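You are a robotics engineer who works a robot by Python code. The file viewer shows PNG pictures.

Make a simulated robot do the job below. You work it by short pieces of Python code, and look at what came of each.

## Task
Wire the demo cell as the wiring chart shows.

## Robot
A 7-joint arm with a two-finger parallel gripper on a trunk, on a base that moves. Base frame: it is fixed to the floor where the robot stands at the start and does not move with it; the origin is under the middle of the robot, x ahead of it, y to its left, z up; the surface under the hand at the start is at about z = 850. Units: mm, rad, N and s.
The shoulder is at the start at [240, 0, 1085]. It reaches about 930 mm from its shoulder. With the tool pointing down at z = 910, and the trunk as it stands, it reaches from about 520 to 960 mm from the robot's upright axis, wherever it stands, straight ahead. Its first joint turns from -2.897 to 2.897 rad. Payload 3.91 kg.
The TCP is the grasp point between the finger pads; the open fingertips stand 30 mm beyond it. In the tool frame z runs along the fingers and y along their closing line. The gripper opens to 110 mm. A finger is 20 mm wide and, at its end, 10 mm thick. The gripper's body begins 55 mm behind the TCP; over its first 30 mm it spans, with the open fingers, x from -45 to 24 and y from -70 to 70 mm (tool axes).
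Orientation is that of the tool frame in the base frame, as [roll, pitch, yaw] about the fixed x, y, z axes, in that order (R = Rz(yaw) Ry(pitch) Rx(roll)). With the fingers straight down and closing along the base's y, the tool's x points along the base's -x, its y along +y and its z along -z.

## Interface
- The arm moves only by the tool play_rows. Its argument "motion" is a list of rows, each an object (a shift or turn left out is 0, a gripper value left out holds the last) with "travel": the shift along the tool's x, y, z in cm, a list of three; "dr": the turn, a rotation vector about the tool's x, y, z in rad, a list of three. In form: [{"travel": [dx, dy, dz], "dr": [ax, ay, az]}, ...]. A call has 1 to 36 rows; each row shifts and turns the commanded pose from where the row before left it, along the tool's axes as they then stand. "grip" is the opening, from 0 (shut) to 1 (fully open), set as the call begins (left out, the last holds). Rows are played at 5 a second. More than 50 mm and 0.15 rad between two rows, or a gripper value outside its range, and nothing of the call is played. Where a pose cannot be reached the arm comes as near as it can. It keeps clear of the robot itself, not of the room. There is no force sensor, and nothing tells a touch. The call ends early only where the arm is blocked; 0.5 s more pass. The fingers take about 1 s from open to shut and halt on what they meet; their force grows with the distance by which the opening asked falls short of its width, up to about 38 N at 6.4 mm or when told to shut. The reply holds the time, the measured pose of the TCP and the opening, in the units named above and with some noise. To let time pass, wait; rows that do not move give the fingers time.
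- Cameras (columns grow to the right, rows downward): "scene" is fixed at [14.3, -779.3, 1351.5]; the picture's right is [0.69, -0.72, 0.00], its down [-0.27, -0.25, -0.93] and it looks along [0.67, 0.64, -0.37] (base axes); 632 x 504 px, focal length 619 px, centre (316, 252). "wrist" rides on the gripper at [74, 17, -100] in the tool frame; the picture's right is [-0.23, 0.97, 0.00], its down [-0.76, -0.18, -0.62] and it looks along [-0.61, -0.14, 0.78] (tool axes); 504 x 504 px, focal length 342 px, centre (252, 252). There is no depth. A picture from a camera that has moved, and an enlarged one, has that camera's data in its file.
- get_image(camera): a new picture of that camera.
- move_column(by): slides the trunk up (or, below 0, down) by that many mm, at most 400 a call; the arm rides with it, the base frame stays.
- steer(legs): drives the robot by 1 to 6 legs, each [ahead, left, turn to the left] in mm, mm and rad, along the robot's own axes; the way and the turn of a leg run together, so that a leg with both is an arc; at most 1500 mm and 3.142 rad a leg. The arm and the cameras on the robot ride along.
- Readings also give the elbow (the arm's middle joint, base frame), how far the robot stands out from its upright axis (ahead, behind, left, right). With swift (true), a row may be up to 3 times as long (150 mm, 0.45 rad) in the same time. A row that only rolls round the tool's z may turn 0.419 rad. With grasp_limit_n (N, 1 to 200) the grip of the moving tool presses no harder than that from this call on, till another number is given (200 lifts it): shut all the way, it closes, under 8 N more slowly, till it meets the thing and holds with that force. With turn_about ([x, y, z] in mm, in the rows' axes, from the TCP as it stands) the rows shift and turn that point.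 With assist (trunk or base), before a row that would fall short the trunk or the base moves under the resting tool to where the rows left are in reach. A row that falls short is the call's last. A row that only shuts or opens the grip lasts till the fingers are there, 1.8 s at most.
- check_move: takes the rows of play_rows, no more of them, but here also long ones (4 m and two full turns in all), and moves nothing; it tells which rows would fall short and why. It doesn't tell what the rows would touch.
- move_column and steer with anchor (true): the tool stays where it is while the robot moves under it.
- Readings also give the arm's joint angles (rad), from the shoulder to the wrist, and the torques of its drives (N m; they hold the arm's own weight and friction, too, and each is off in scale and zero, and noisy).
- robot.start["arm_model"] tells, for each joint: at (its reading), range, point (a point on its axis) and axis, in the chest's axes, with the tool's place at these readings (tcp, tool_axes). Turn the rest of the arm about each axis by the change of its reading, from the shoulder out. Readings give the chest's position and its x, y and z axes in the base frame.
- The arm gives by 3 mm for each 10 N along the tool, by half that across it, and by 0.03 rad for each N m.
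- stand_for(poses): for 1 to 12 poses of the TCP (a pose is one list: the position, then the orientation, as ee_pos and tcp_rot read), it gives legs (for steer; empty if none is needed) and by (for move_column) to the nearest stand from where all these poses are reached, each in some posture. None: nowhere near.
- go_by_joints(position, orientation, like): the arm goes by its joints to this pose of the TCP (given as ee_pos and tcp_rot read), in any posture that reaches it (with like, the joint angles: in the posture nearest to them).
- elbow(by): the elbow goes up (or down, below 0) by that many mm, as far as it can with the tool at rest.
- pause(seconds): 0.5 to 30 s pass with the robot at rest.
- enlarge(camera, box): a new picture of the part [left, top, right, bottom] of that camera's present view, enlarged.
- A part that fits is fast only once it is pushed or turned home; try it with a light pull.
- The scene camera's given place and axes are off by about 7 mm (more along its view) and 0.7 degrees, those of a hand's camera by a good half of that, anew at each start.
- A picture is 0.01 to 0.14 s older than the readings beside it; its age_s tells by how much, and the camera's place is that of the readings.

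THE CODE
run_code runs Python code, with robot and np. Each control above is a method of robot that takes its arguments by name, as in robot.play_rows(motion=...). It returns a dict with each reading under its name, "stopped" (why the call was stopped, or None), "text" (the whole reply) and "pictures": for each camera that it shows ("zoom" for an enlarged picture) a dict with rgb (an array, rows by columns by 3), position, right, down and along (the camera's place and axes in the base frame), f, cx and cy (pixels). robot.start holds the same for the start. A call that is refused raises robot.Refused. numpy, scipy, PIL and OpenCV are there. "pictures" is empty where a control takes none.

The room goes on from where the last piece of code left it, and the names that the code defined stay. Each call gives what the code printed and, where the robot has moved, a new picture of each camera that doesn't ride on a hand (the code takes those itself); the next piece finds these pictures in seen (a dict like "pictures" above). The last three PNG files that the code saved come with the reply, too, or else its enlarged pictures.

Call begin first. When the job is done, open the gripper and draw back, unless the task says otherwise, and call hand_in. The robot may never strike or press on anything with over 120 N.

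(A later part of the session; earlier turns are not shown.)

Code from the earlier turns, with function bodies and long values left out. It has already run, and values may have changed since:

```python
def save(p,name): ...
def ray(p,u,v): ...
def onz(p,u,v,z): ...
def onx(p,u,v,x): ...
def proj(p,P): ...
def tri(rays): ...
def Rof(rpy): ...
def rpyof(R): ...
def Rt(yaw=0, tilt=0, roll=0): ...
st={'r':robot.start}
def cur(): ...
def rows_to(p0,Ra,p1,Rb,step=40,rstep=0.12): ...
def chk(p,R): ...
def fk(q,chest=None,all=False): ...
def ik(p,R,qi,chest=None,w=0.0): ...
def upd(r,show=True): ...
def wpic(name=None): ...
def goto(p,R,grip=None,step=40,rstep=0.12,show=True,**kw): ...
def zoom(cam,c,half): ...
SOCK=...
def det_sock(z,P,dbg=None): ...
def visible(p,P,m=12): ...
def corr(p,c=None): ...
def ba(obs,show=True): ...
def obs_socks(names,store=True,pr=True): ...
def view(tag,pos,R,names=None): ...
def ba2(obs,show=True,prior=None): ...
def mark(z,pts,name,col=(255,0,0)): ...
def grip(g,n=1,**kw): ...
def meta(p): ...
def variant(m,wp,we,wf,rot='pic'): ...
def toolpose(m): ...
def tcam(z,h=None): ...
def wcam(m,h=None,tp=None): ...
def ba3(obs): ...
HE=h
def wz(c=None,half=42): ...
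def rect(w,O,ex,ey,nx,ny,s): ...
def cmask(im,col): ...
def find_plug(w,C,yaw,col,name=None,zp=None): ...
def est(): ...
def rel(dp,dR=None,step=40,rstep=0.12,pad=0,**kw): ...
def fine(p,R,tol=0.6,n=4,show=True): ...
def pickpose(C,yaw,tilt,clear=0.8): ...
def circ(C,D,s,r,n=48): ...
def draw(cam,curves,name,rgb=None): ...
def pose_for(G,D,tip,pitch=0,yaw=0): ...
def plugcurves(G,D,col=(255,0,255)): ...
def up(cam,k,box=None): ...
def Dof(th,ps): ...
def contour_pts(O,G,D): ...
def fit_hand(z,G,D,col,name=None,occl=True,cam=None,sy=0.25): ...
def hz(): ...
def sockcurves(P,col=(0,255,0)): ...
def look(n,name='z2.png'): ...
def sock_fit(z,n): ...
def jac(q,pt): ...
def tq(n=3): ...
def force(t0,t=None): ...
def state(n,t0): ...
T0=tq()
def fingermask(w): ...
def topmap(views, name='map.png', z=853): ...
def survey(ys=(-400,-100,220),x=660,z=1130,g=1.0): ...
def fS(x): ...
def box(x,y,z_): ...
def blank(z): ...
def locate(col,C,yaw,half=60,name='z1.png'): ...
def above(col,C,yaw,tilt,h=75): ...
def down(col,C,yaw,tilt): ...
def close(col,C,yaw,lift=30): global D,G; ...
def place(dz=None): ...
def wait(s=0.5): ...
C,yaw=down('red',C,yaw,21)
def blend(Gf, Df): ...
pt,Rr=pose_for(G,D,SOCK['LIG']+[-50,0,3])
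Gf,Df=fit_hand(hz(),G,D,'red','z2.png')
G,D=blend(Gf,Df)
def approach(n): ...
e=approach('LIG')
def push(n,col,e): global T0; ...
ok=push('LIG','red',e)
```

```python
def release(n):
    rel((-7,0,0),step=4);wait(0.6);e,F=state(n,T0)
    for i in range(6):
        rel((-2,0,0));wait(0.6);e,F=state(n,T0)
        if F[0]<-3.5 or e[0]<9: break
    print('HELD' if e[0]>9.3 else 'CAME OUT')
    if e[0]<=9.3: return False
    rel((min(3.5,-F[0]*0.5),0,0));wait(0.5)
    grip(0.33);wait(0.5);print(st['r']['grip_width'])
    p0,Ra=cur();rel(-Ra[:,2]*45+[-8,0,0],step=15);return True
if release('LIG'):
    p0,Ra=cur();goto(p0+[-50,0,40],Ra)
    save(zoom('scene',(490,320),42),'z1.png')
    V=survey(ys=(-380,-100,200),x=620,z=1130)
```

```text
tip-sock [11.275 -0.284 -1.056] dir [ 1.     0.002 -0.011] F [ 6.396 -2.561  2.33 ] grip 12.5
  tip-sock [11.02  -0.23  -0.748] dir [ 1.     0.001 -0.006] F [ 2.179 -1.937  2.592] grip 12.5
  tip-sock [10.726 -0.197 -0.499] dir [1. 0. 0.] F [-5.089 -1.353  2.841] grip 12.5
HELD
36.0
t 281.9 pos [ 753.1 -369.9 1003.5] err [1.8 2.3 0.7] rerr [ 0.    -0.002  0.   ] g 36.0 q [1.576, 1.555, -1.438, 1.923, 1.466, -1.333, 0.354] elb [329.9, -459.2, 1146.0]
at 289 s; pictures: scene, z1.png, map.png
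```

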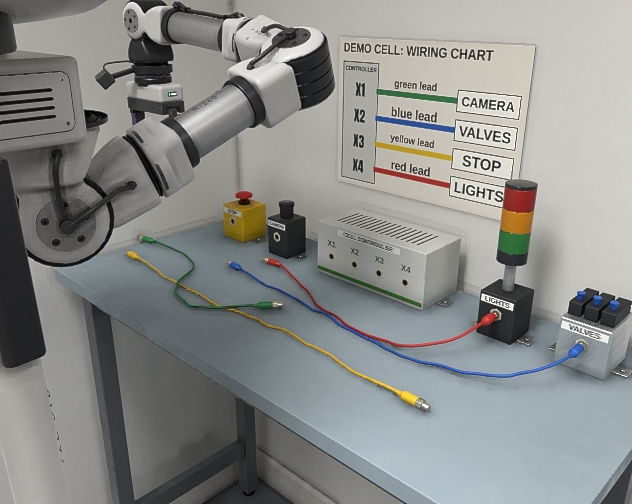

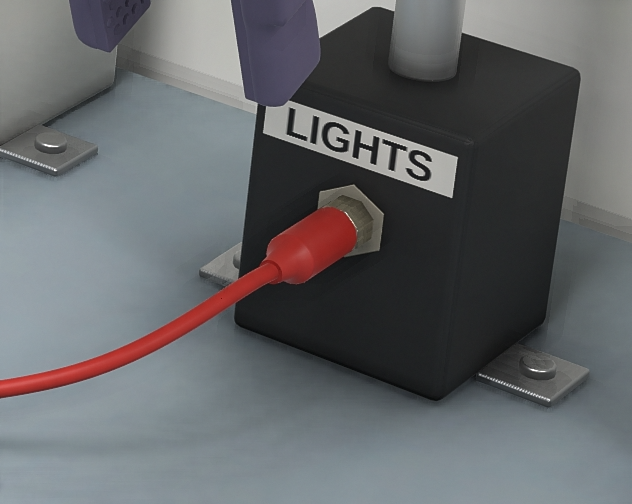

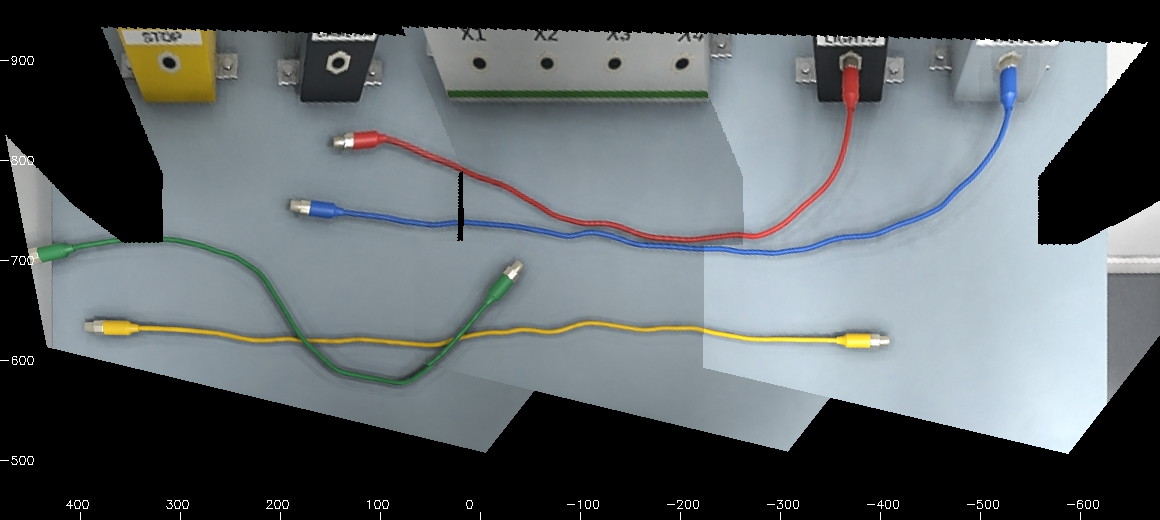

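```python
save(zoom('scene',(150,245),42),'z2.png')
goto((740,130,1040),Rt(60,14),grip=0.33)
C,yaw=above('red',(818,112),93,14,h=90)
```

```text
t 291.4 pos [ 741.4  130.1 1040.4] err [1.4 0.1 0.4] rerr [-0.007 -0.001 -0.002] g 36.6 q [0.543, 1.648, -1.361, 1.915, 1.632, -1.515, 0.34] elb [619.5, -253.9, 1175.8]
t 293.0 pos [819.3 105.4 972.6] err [ 0.972 -0.343  0.272] rerr [0.005 0.008 0.002] g 36.6 q [0.513, 1.506, -1.426, 1.609, 1.644, -1.504, -0.531] elb [626.1, -243.4, 1122.0]
plug [817.177 117.024 857.2  ] yaw 95.15 width 14.00
at 294 s; pictures: scene, z2.png, z1.png, w.png
```

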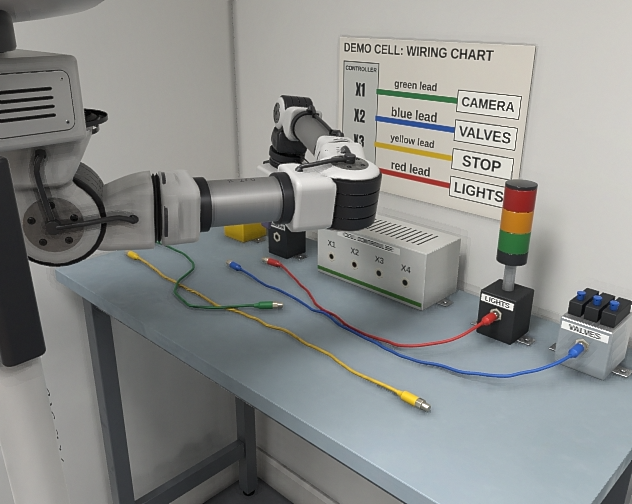

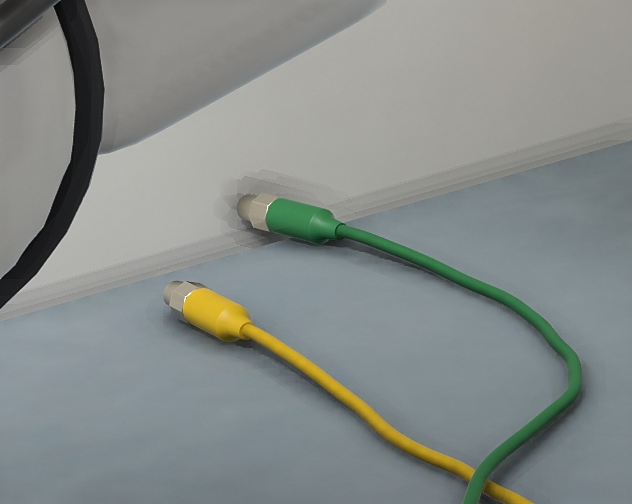

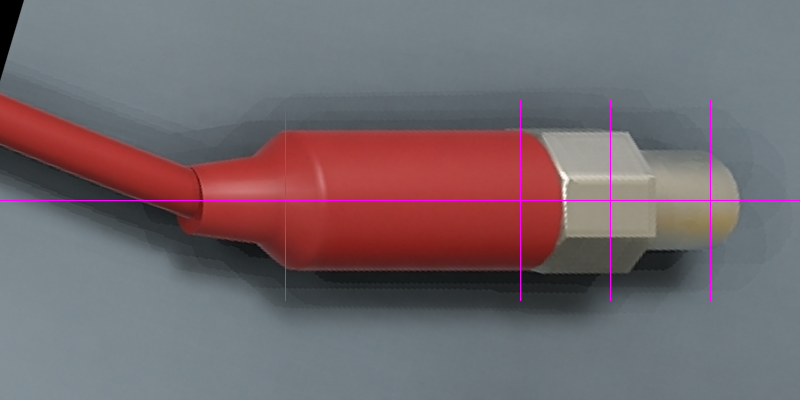

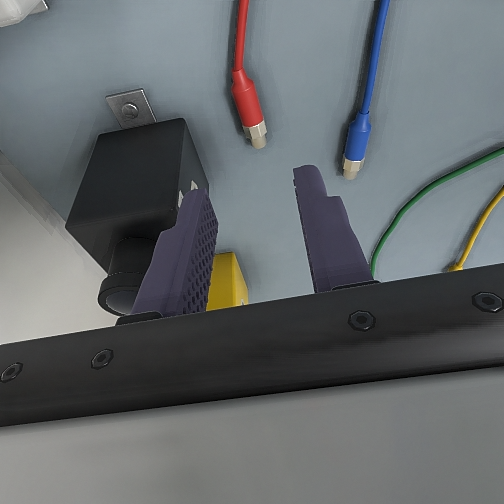

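```python
grip(0.28)
C,yaw=down('red',C,yaw,17)
Gf,Df=close('red',C,yaw,lift=15)
G,D=blend(Gf,Df);print(G,D)
rel((-35,-10,45),step=15);wait(0.5);save(wz(),'w.png')
```

```text
t 295.5 pos [818.9 109.4 901.5] err [ 1.031  0.053 -0.913] rerr [-0.004 -0.002  0.005] g 30.7 q [0.531, 1.384, -1.499, 1.607, 1.552, -1.403, -0.609] elb [617.2, -247.2, 1076.6]
plug [817.618 116.967 857.2  ] yaw 95.08 width 14.00
   fine err [-0.718 -0.613  2.636] [2.751 3.141 6.273]
   fine err [ 0.326  0.117 -0.528] [ 3.283  2.48  -2.183]
pre [ 0.02   0.297 25.834] 17.20011568440001 0.12483196467956822
grip 12.4
G [-0.777 -0.253 27.503] pitch 16.03 yaw -0.11 tip [-30.861  -0.315  36.145] sd [0.295 0.082 0.504 0.315 0.14 ] res [0.25, 0.42, 0.38, 0.17, 0.52, 1.33]
[-0.241 -0.126 26.551] [-0.958 -0.001  0.288]
at 307 s; pictures: scene, z1.png, z2.png, w.png
```

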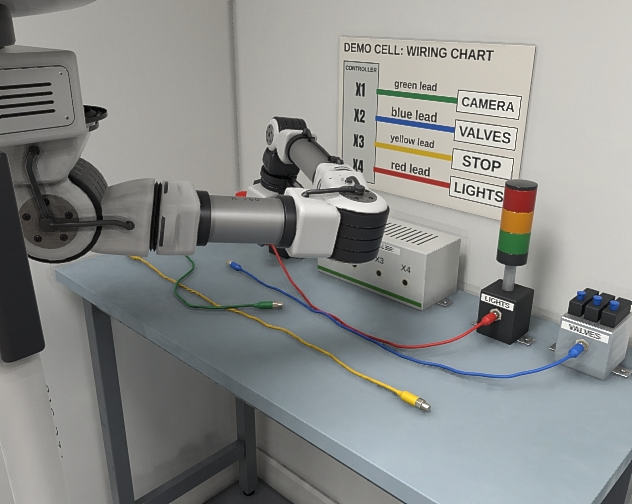

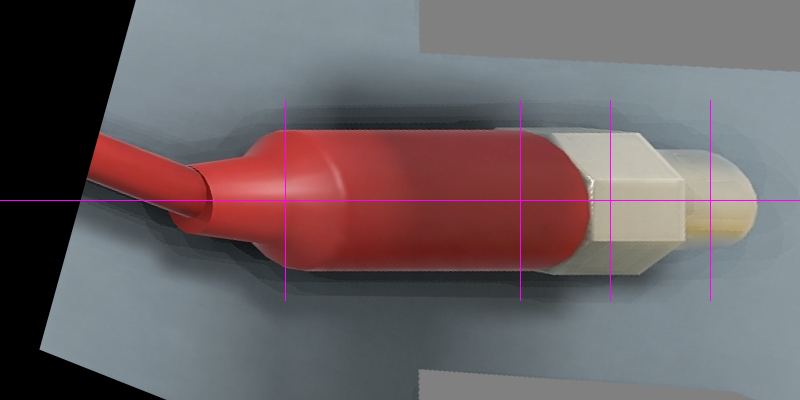

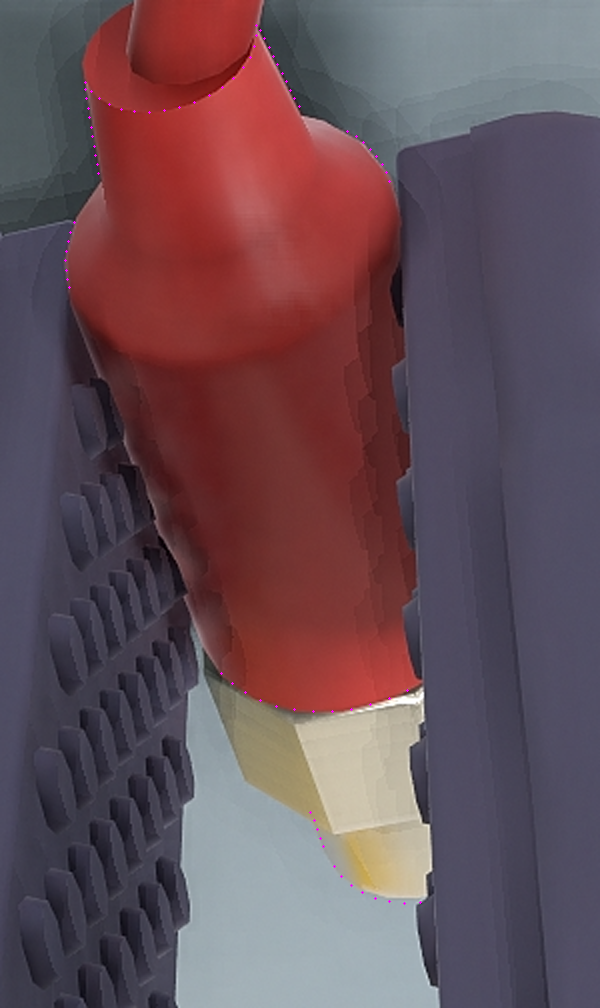

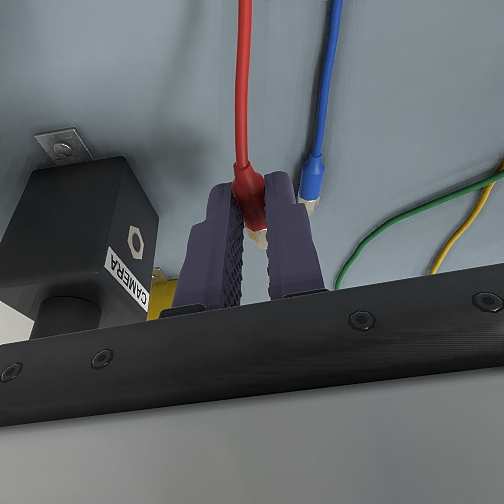

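```python
tl=np.degrees(np.arctan2(D[2],-D[0]))
goto((755,40,1020),Rt(85,tl),step=14,rstep=0.08)
goto((740,-70,1020),Rt(65,tl),step=14,rstep=0.08);save(zoom('scene',(360,330),130),'z1.png')
goto((745,-160,980),Rt(30,tl),step=14,rstep=0.08)
pt,Rr=pose_for(G,D,SOCK['X4']+[-50,0,3]);goto(pt,Rr,step=12,rstep=0.08);wait(0.7)
Gf,Df=fit_hand(hz(),G,D,'red','z2.png');G,D=blend(Gf,Df)
save(wz(),'w.png')
```

```text
t 308.7 pos [ 754.8   38.1 1018.3] err [-0.2 -1.9 -1.7] rerr [0.006 0.    0.001] g 12.4 q [0.768, 1.464, -1.306, 1.932, 1.662, -1.574, -0.321] elb [577.2, -324.6, 1112.5]
t 310.7 pos [ 740.6  -69.7 1021. ] err [0.6 0.3 1. ] rerr [-0.002  0.    -0.   ] g 12.3 q [1.051, 1.445, -1.274, 2.07, 1.639, -1.604, -0.126] elb [502.5, -391.8, 1105.7]
t 312.6 pos [ 745.3 -161.4  980. ] err [ 0.3 -1.4  0. ] rerr [ 0.005 -0.003 -0.005] g 12.3 q [1.26, 1.412, -1.351, 2.129, 1.457, -1.559, 0.318] elb [438.8, -428.8, 1081.0]
t 314.4 pos [ 768.1 -188.   923.4] err [-0.717  2.064 -0.111] rerr [-0.001  0.002  0.003] g 12.3 q [1.248, 1.354, -1.473, 2.086, 1.218, -1.559, 0.791] elb [439.4, -421.1, 1055.7]
G [-0.741 -0.266 27.509] pitch 16.14 yaw 0.31 tip [-30.807  -0.097  36.208] sd [0.327 0.09  0.557 0.336 0.143] res [0.82, 0.39, 0.2, 0.23, 0.12, 0.68]
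at 315 s; pictures: scene, z1.png, z2.png, w.png
```

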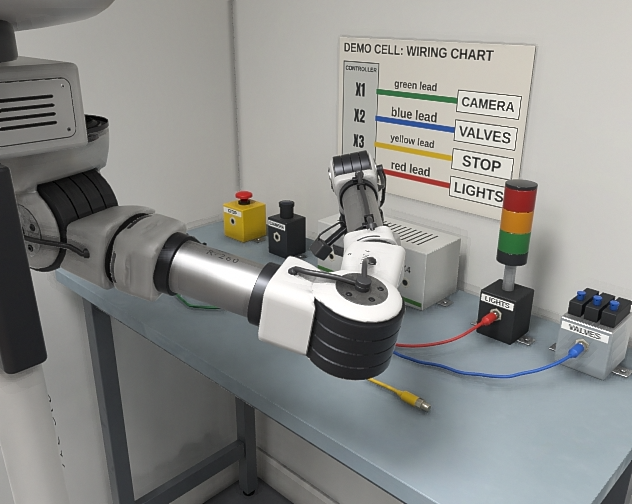

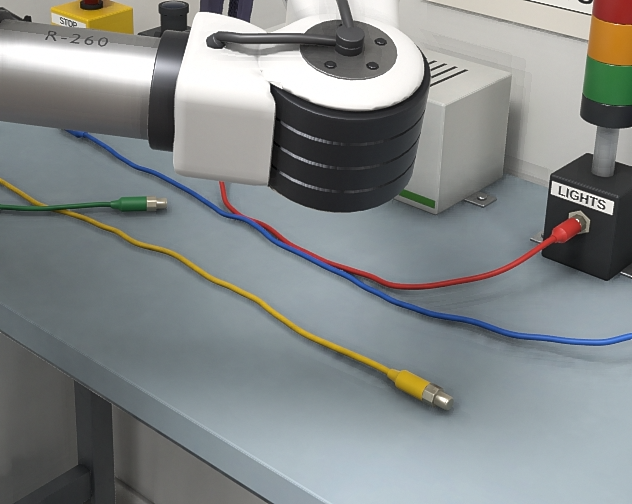

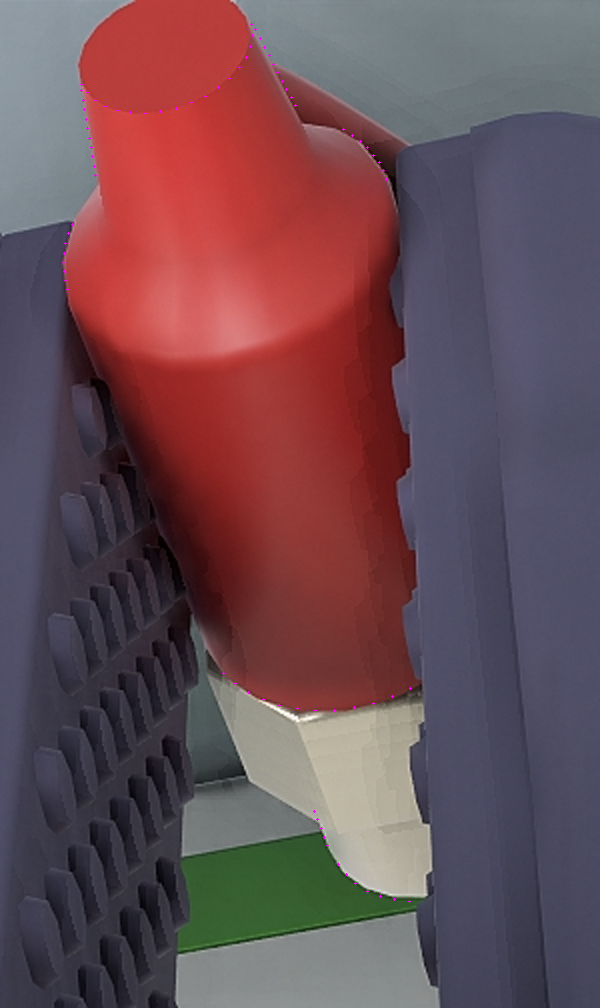

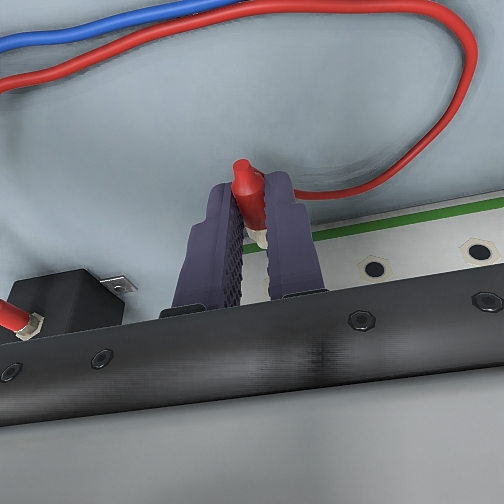

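```python
goto((720,-190,1010),Rt(0,tl),step=14)
goto((680,-200,1160),Rt(0,tl),step=14);wait(0.8);save(zoom('scene',(400,300),130),'z1.png')
goto((590,-230,1120),Rt(0,tl),step=14);wait(0.8);save(zoom('scene',(400,300),130),'z2.png');save(wz(),'w.png')
```

```text
t 317.1 pos [ 718.9 -190.3 1010.4] err [-1.1 -0.3  0.4] rerr [-0.001  0.002  0.004] g 12.3 q [1.312, 1.449, -1.281, 2.217, 1.421, -1.688, 0.845] elb [418.5, -436.9, 1096.2]
t 319.9 pos [ 681.  -197.1 1163.1] err [1.  2.9 3.1] rerr [-0.002  0.003 -0.004] g 12.3 q [1.396, 1.778, -1.014, 2.131, 1.84, -1.716, 0.829] elb [381.6, -435.3, 1222.1]
t 322.9 pos [ 591.5 -230.7 1119.1] err [ 1.5 -0.7 -0.9] rerr [-0.002  0.003 -0.004] g 12.2 q [1.702, 1.691, -0.962, 2.386, 1.906, -1.676, 0.77] elb [279.1, -453.2, 1188.9]
at 324 s; pictures: scene, z1.png, z2.png, w.png
```

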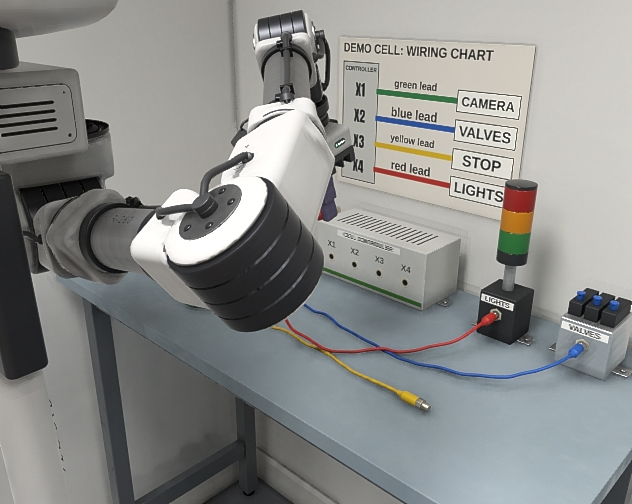

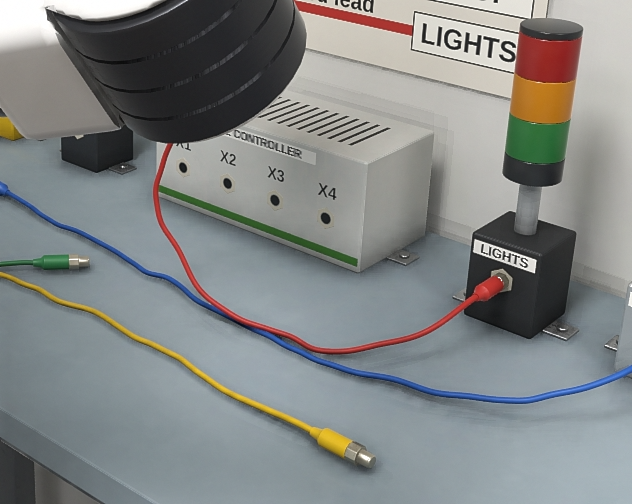

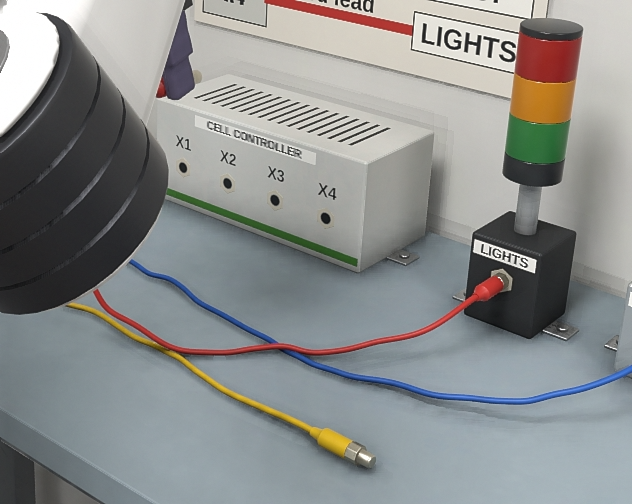

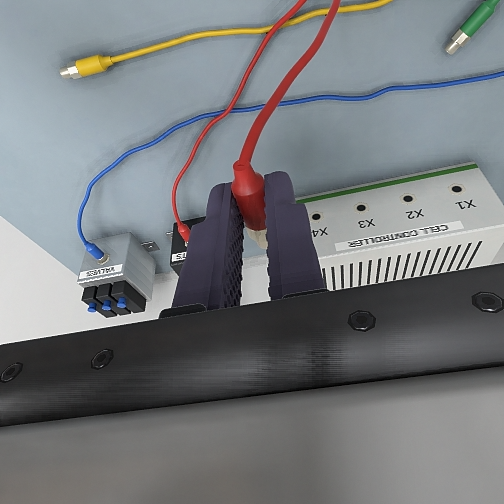

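```python
goto((700,-190,1040),Rt(0,tl),step=12)
pt,Rr=pose_for(G,D,SOCK['X4']+[-45,0,3]);goto(pt,Rr,step=12,rstep=0.08);wait(0.7)
Gf,Df=fit_hand(hz(),G,D,'red');G,D=blend(Gf,Df)
save(wz(),'w.png')
e=approach('X4')
```

```text
t 326.7 pos [ 699.4 -189.9 1041.9] err [-0.6  0.1  1.9] rerr [-0.001 -0.001  0.001] g 12.2 q [1.396, 1.682, -1.304, 2.255, 1.6, -1.518, 0.88] elb [390.6, -443.5, 1179.4]
t 329.4 pos [ 774.7 -189.4  922.4] err [ 0.897  0.767 -1.112] rerr [-0.001  0.001  0.001] g 12.2 q [1.244, 1.534, -1.59, 2.063, 1.311, -1.374, 0.84] elb [440.4, -427.4, 1120.2]
G [-0.994 -0.343 27.885] pitch 15.94 yaw 0.19 tip [-31.09   -0.239  36.482] sd [0.347 0.097 0.592 0.337 0.145] res [1.24, 0.46, 0.38, 0.35, 0.24, 1.2]
socket seen at [ 0.    -0.324 -0.133] n 29 res 0.04
tip-sock(map) [-12.83   -0.441   0.187] tip-sock(seen) [-12.83   -0.118   0.32 ] dir [1.    0.003 0.004] grip 12.2
socket seen at [ 0.    -0.47   0.371] n 25 res 0.04
tip-sock(map) [-7.4   -0.249  0.058] tip-sock(seen) [-7.4    0.221 -0.312] dir [1.    0.002 0.004] grip 12.2
at 334 s; pictures: scene, w.png, z1.png
```

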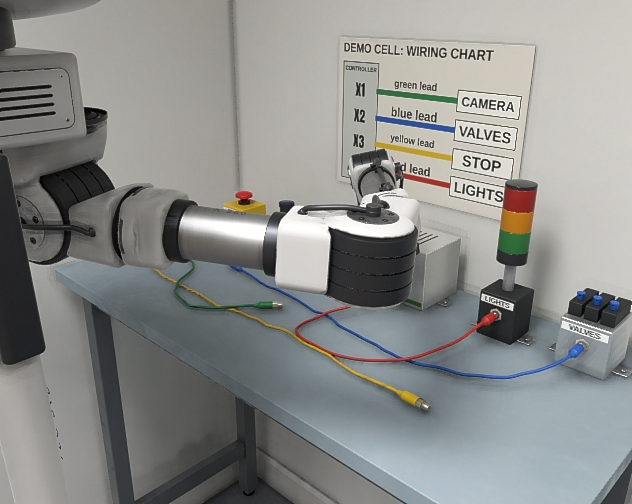

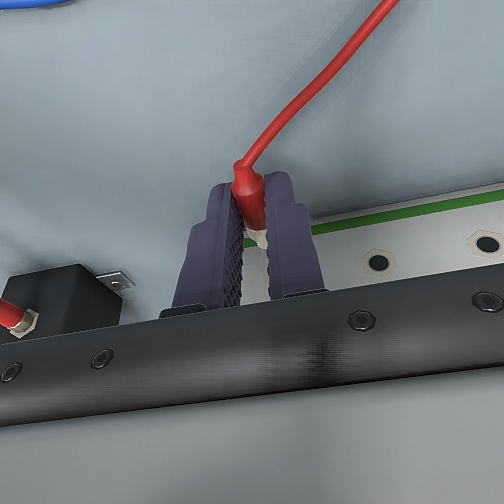

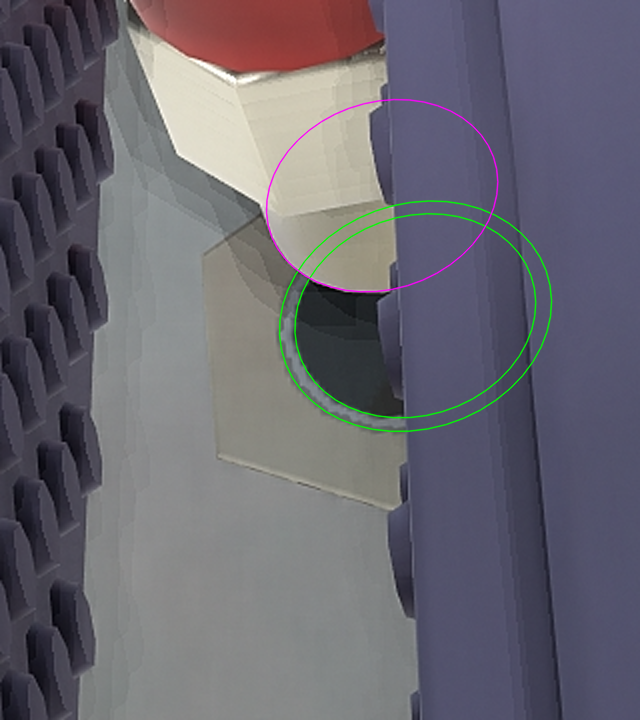

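```python
ok=push('X4','red',e);print(ok)
if ok and release('X4'):
    p0,Ra=cur();goto(p0+[-50,0,40],Ra)
    V=survey(ys=(-330,-50,250),x=620,z=1130)
```

```text
tip-sock [ 1.575 -0.714 -0.542] dir [1.    0.    0.002] F [ 0.714  1.25  -0.069] grip 12.2
socket seen at [ 0.    -0.861 -0.025] n 24 res 0.06
tip-sock(map) [ 1.575 -0.714 -0.542] tip-sock(seen) [ 1.575  0.147 -0.517] dir [1.    0.    0.002] grip 12.2
  tip-sock [ 3.254 -0.577 -0.607] dir [ 1.     0.002 -0.   ] F [3.112 0.159 0.501] grip 12.2
  tip-sock [ 5.037 -0.609 -0.333] dir [ 1.     0.    -0.004] F [ 6.94   1.085 -0.152] grip 12.2
  tip-sock [ 6.208  0.071 -0.693] dir [ 1.     0.001 -0.008] F [10.543  1.82   0.285] grip 12.2
  tip-sock [10.842  0.117 -1.361] dir [ 1.    -0.    -0.007] F [ 9.659  1.75  -0.346] grip 12.2
  tip-sock [10.958  0.68  -1.357] dir [ 1.     0.001 -0.013] F [16.263  1.777  0.42 ] grip 12.2
  tip-sock [11.171  0.563 -1.478] dir [ 1.     0.001 -0.022] F [24.357  1.99   0.779] grip 12.2
G [-1.034 -0.282 27.909] pitch 15.73 yaw 0.40 tip [-31.161  -0.061  36.394] sd [0.342 0.096 0.578 0.343 0.162] res [0.62, 0.7, 0.28, 0.13, 1.1, 1.53]
True
  tip-sock [11.096  0.225 -1.331] dir [ 1.     0.    -0.004] F [6.568 1.558 0.731] grip 12.2
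  tip-sock [10.988  0.31  -1.193] dir [1.    0.002 0.003] F [0.454 0.875 0.607] grip 12.2
  tip-sock [11.113 -0.586 -1.355] dir [1.   0.   0.01] F [-5.166  1.173  0.191] grip 12.2
HELD
36.5
t 350.5 pos [ 759.2 -190.3 1004.4] err [0.5 0.5 0.4] rerr [0.    0.    0.003] g 36.5 q [1.271, 1.6, -1.429, 2.103, 1.449, -1.485, 0.84] elb [437.0, -430.6, 1157.5]
at 358 s; pictures: scene, z1.png, z2.png, map.png
```

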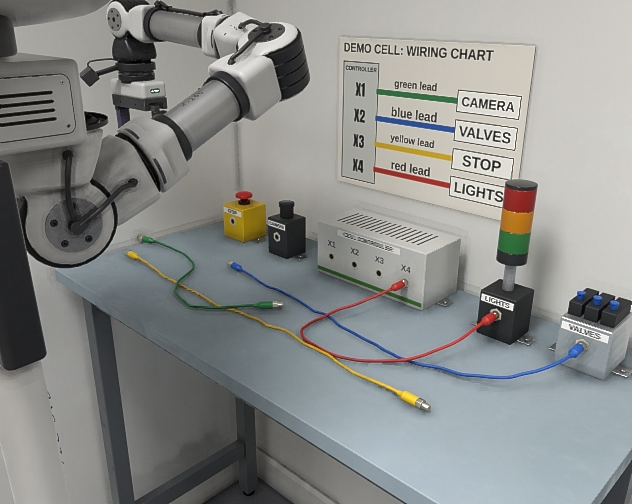

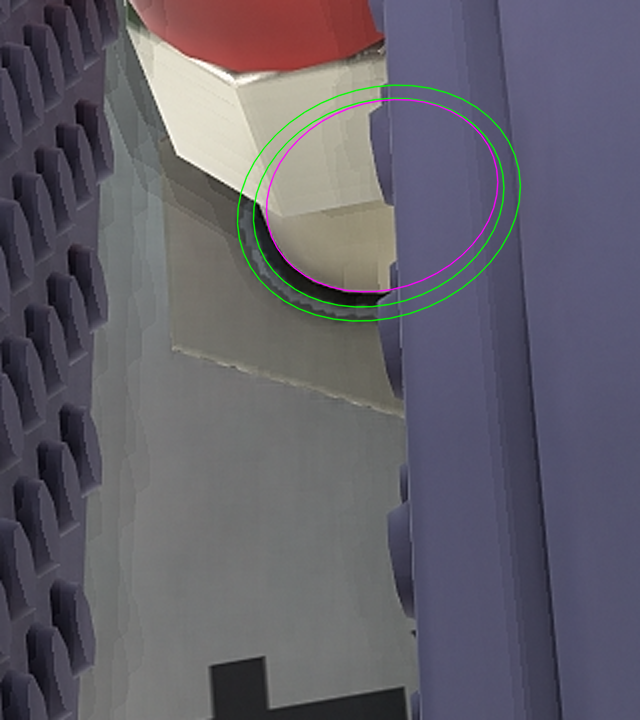

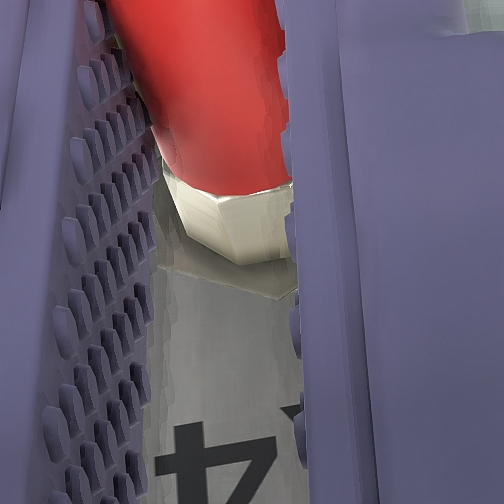

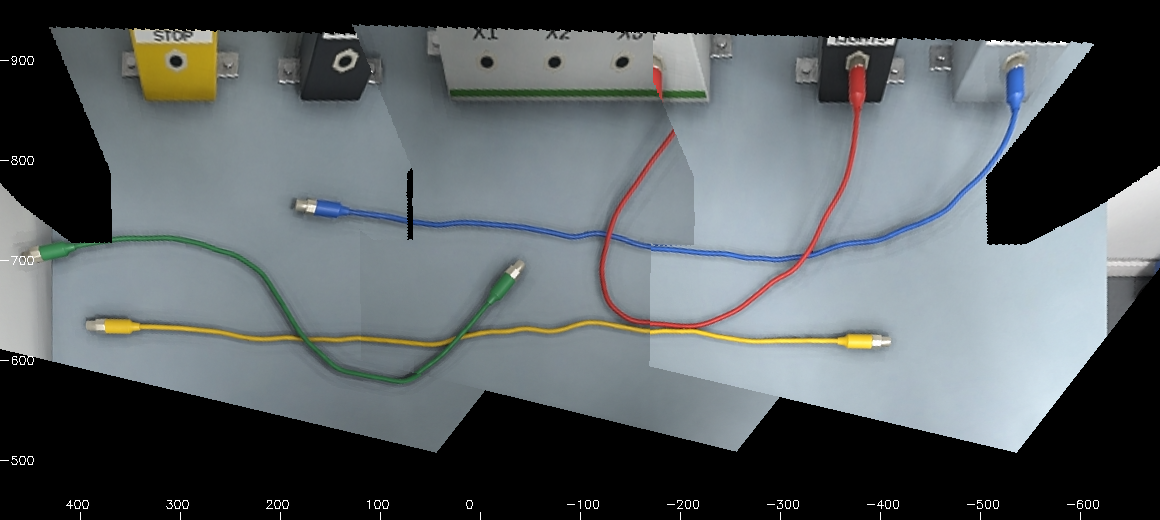

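```python
goto((720,170,1030),Rt(60,12),grip=0.33)
C,yaw=above('blue',(752,156),87,12)
C,yaw=down('blue',C,yaw,12)
Gf,Df=close('blue',C,yaw,lift=30)
G,D=blend(Gf,Df);print(G,D);tl=np.degrees(np.arctan2(D[2],-D[0]))
```

```text
t 360.0 pos [ 718.7  170.  1026.7] err [-1.3  0.  -3.3] rerr [0.001 0.005 0.004] g 37.0 q [0.442, 1.682, -1.412, 1.906, 1.648, -1.492, 0.431] elb [634.3, -217.8, 1182.7]
t 361.4 pos [752.  149.8 959.1] err [ 0.278 -0.888  1.876] rerr [-0.006 -0.002  0.003] g 37.0 q [0.475, 1.552, -1.497, 1.81, 1.602, -1.443, -0.187] elb [630.4, -231.2, 1131.3]
plug [747.404 155.177 857.2  ] yaw 82.89 width 13.90
t 363.2 pos [746.5 151.5 901.7] err [-0.245  1.601 -0.524] rerr [0.    0.005 0.001] g 37.0 q [0.485, 1.503, -1.583, 1.836, 1.525, -1.368, -0.096] elb [628.9, -235.9, 1102.0]
plug [748.531 153.953 857.2  ] yaw 82.68 width 14.00
   fine err [-1.773  0.236  2.302] [ 3.495 -1.327 -1.272]
   fine err [-0.441  0.009  0.32 ] [ 3.67  -1.535 -0.94 ]
pre [ 0.12  -0.407 25.906] 12.21973423128657 0.05398530926172682
grip 12.3
G [-1.697 -0.3   28.584] pitch 10.64 yaw 0.09 tip [-32.459  -0.252  34.362] sd [0.352 0.088 0.579 0.442 0.178] res [1.0, 0.56, 0.2, 0.29, 1.24, 1.93]
[-1.159 -0.174 27.633] [-0.98   0.001  0.197]
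at 373 s; pictures: scene, w.png, z1.png, z2.png
```

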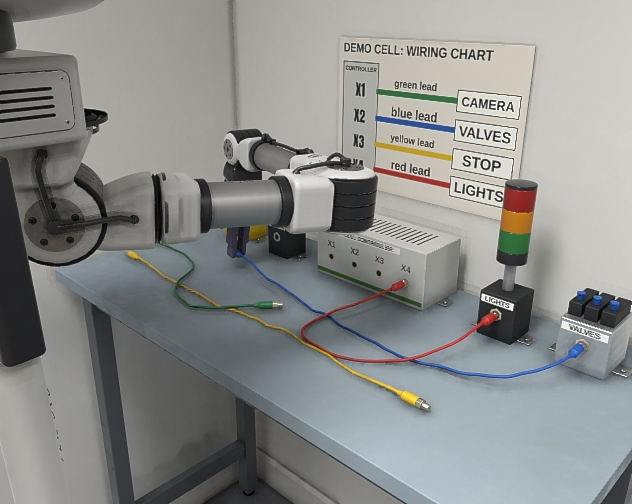

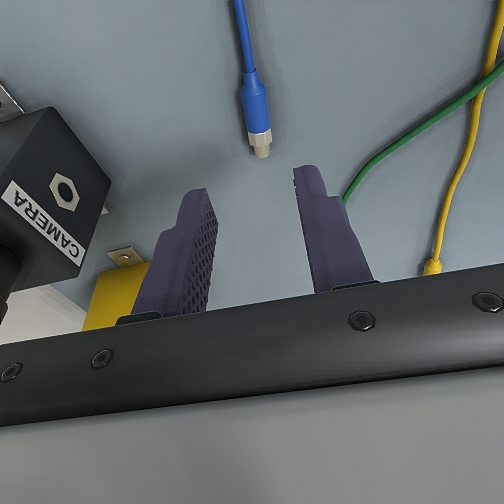

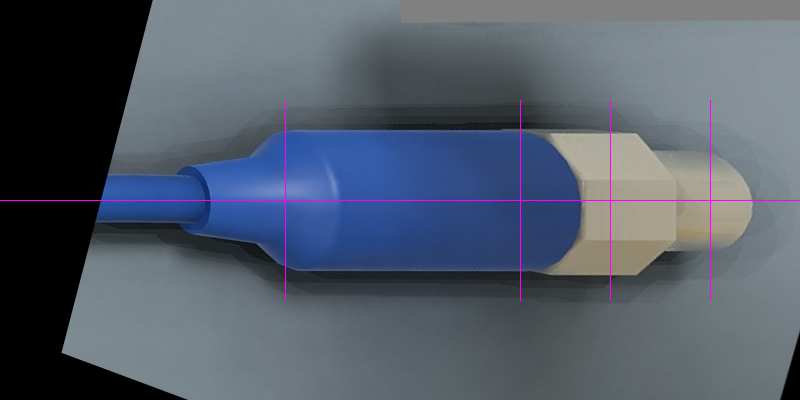

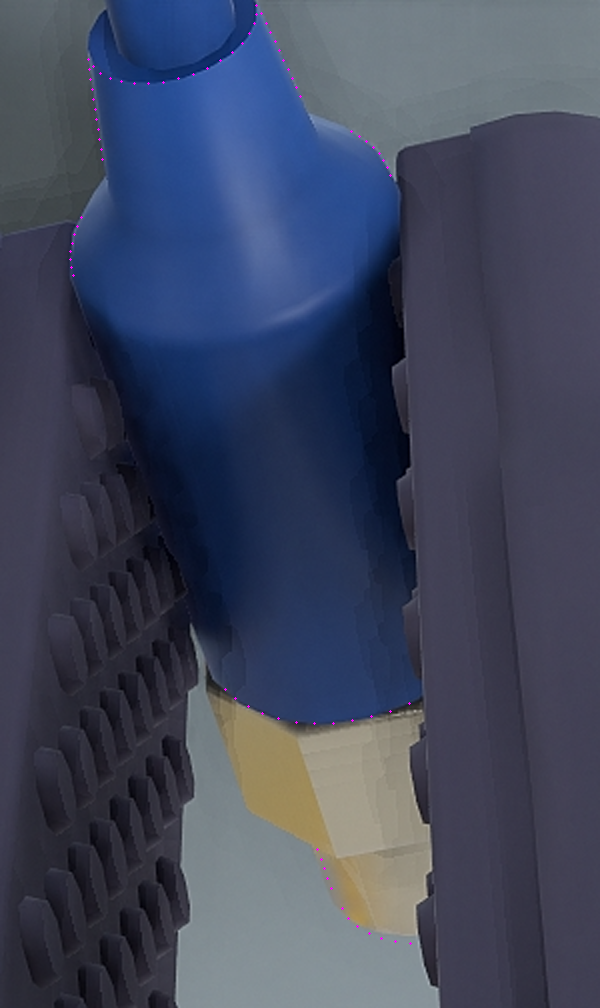

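```python
Gpre=np.array([0.12,0,25.9]);tl=12
goto((730,90,1020),Rt(80,tl),step=14,rstep=0.08)
goto((670,-20,1090),Rt(60,tl),step=14,rstep=0.08)
goto((620,-80,1060),Rt(25,tl),step=14,rstep=0.08);wait(0.5);save(wz(),'z1.png')
goto((690,-75,990),Rt(0,tl),step=12,rstep=0.08)
pt,Rr=pose_for(G,D,SOCK['X2']+[-45,0,3]);goto(pt,Rr,step=12,rstep=0.08);wait(0.7)
Gf,Df=fit_hand(hz(),Gpre,Dof(np.radians(12),0),'blue','z2.png');print(blend(Gf,Df))
save(wz(),'w.png')
```

```text
t 375.2 pos [ 729.4   88.5 1023.2] err [-0.6 -1.5  3.2] rerr [-0.007 -0.007 -0.001] g 12.3 q [0.651, 1.635, -1.384, 1.962, 1.71, -1.513, -0.068] elb [600.8, -288.8, 1165.4]
t 377.8 pos [ 671.   -20.9 1089. ] err [ 1.  -0.9 -1. ] rerr [-0.001  0.008  0.004] g 12.3 q [0.995, 1.7, -1.182, 2.197, 1.874, -1.599, 0.213] elb [515.0, -382.2, 1196.0]
t 379.8 pos [ 619.9  -78.1 1060.4] err [-0.1  1.9  0.4] rerr [ 0.001 -0.     0.   ] g 11.9 q [1.251, 1.726, -1.189, 2.443, 1.815, -1.543, 0.805] elb [436.3, -425.1, 1204.7]
t 382.7 pos [690.3 -76.4 989.2] err [ 0.3 -1.4 -0.8] rerr [ 0.003 -0.007 -0.003] g 12.3 q [1.11, 1.74, -1.475, 2.307, 1.559, -1.45, 1.222] elb [482.7, -397.4, 1198.1]
t 384.8 pos [774.8 -70.8 925.3] err [-0.233 -0.971  0.227] rerr [ 0.002  0.003 -0.004] g 12.3 q [0.946, 1.651, -1.637, 2.026, 1.438, -1.384, 1.103] elb [531.8, -372.2, 1158.2]
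G [-1.441 -0.327 28.265] pitch 11.06 yaw 0.22 tip [-32.16   -0.209  34.267] sd [0.344 0.09  0.579 0.41  0.139] res [1.34, 0.65, 0.28, 0.38, 0.22, 1.5]
(array([-0.904, -0.201, 27.314]), array([-0.979,  0.002,  0.204]))
at 386 s; pictures: scene, z1.png, z2.png, w.png
```

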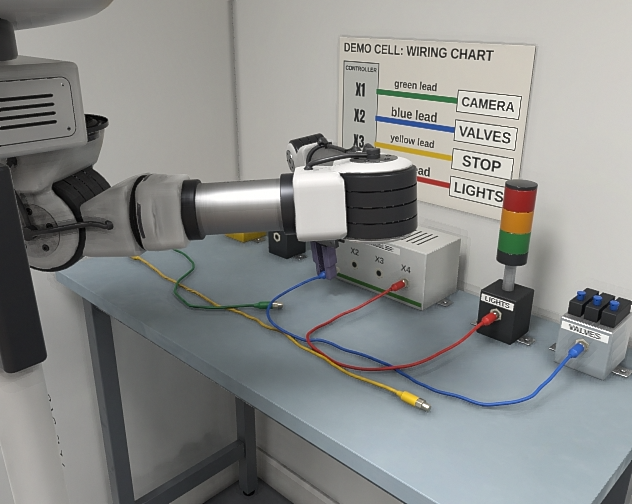

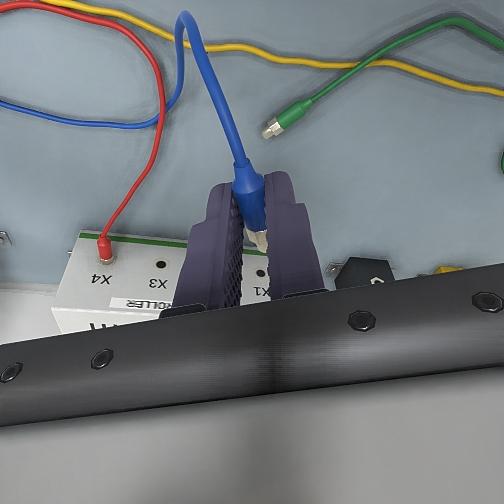

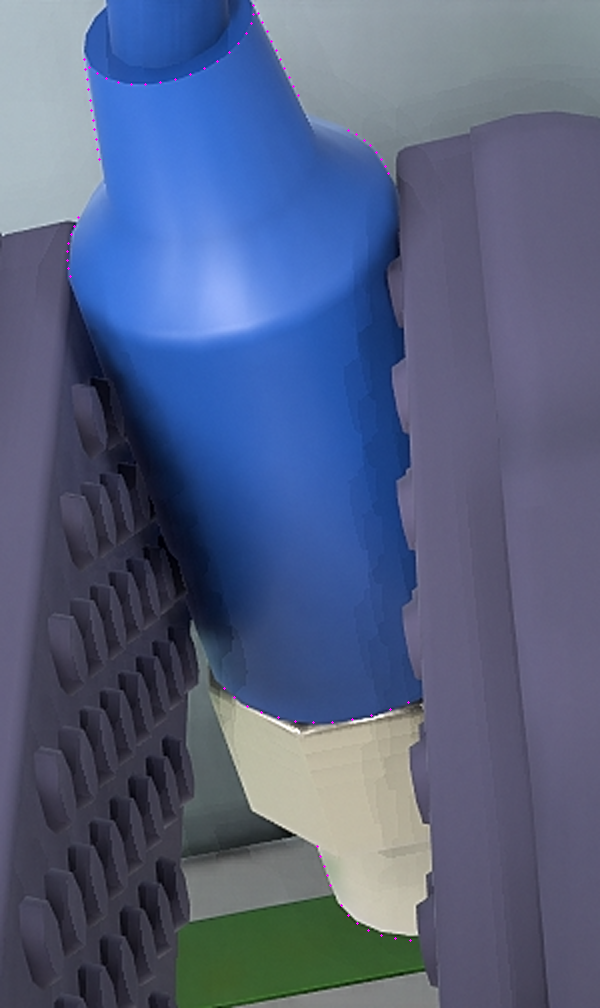

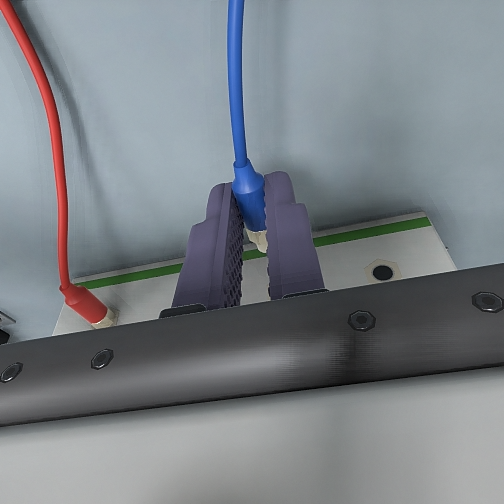

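```python
G,D=blend(Gf,Df);los=G-HE[:3];los/=np.linalg.norm(los);G=G-0.7*los;print(G)
e=approach('X2')
```

```text
[-0.562 -0.12  26.708]
socket seen at [ 0.     0.276 -0.406] n 35 res 0.08
tip-sock(map) [-13.581   0.978  -0.954] tip-sock(seen) [-13.581   0.703  -0.548] dir [1.    0.006 0.001] grip 12.2
socket seen at [ 0.    -0.342  0.635] n 25 res 0.04
tip-sock(map) [-7.453 -0.872 -0.185] tip-sock(seen) [-7.453 -0.53  -0.819] dir [1.    0.007 0.   ] grip 12.2
socket seen at [ 0.    -0.134  0.054] n 24 res 0.04
tip-sock(map) [-5.051 -0.     0.023] tip-sock(seen) [-5.051  0.134 -0.031] dir [1.    0.006 0.001] grip 12.2
at 391 s; pictures: scene, z1.png
```

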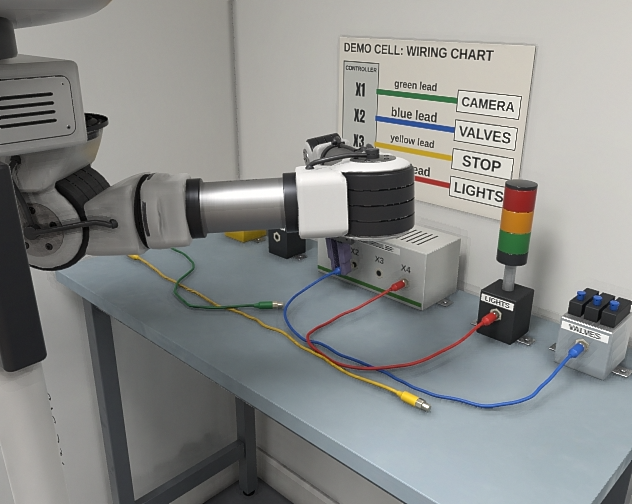

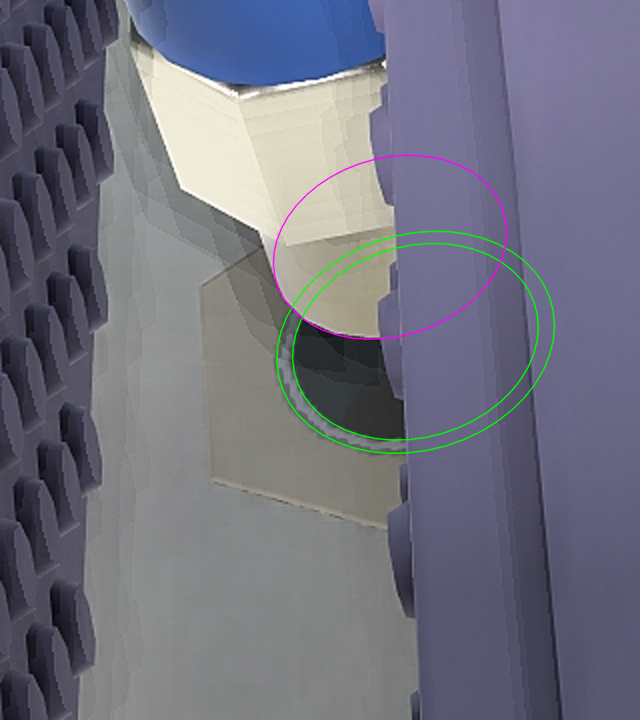

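```python
ok=push('X2','blue',e);print(ok)
if ok and release('X2'):
    p0,Ra=cur();goto(p0+[-50,0,40],Ra)
    V=survey(ys=(-330,-50,270),x=590,z=1130)
```

```text
tip-sock [1.916 0.148 0.031] dir [1.    0.006 0.   ] F [ 1.321 -0.08  -0.08 ] grip 12.2
socket seen at [0.    0.086 1.204] n 15 res 0.17
tip-sock(map) [1.916 0.148 0.031] tip-sock(seen) [ 1.916  0.062 -1.173] dir [1.    0.006 0.   ] grip 12.2
  tip-sock [ 2.869 -0.156 -0.268] dir [ 1.     0.006 -0.002] F [ 3.442  0.193 -0.718] grip 12.2
  tip-sock [ 4.328  0.084 -0.355] dir [ 1.     0.008 -0.007] F [ 6.597  0.412 -0.646] grip 12.2
  tip-sock [ 5.244 -0.875 -0.376] dir [ 1.     0.007 -0.012] F [11.515  0.245 -1.326] grip 12.2
  tip-sock [ 9.003 -1.177 -0.758] dir [ 1.     0.006 -0.011] F [ 9.487 -0.116 -0.697] grip 12.2
  tip-sock [ 9.965 -0.463 -0.33 ] dir [ 1.    -0.    -0.017] F [14.477  0.655 -0.452] grip 12.2
  tip-sock [10.103 -0.332 -0.464] dir [ 1.    -0.001 -0.024] F [21.621  1.104 -1.548] grip 12.2
  tip-sock [10.676 -0.213 -0.547] dir [ 0.999  0.003 -0.033] F [30.27   0.365 -1.133] grip 12.2
G [-1.564 -0.328 28.426] pitch 10.72 yaw 0.16 tip [-32.318  -0.241  34.25 ] sd [0.313 0.088 0.532 0.367 0.166] res [1.09, 0.25, 0.23, 0.17, 1.62, 0.55]
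True
  tip-sock [10.141 -0.016 -0.649] dir [ 1.     0.002 -0.015] F [14.48   1.135 -2.606] grip 12.2
  tip-sock [10.482 -0.443 -0.343] dir [ 1.     0.001 -0.007] F [ 7.908  0.179 -1.904] grip 12.2
  tip-sock [10.369 -0.774  0.28 ] dir [ 1.     0.003 -0.003] F [ 2.376 -1.6   -0.151] grip 12.2
  tip-sock [10.311 -0.047  0.238] dir [1.    0.004 0.002] F [-1.066 -2.271 -0.208] grip 12.2
  tip-sock [10.135 -0.738  0.256] dir [1.    0.001 0.008] F [-6.893 -1.255  0.495] grip 12.2
HELD
36.1
t 411.1 pos [ 764.6  -70.3 1004.8] err [ 0.3 -0.6 -1.6] rerr [-0.    -0.002  0.002] g 36.1 q [0.97, 1.698, -1.473, 2.053, 1.545, -1.503, 1.096] elb [524.5, -370.0, 1192.2]
at 419 s; pictures: scene, z1.png, z2.png, map.png
```

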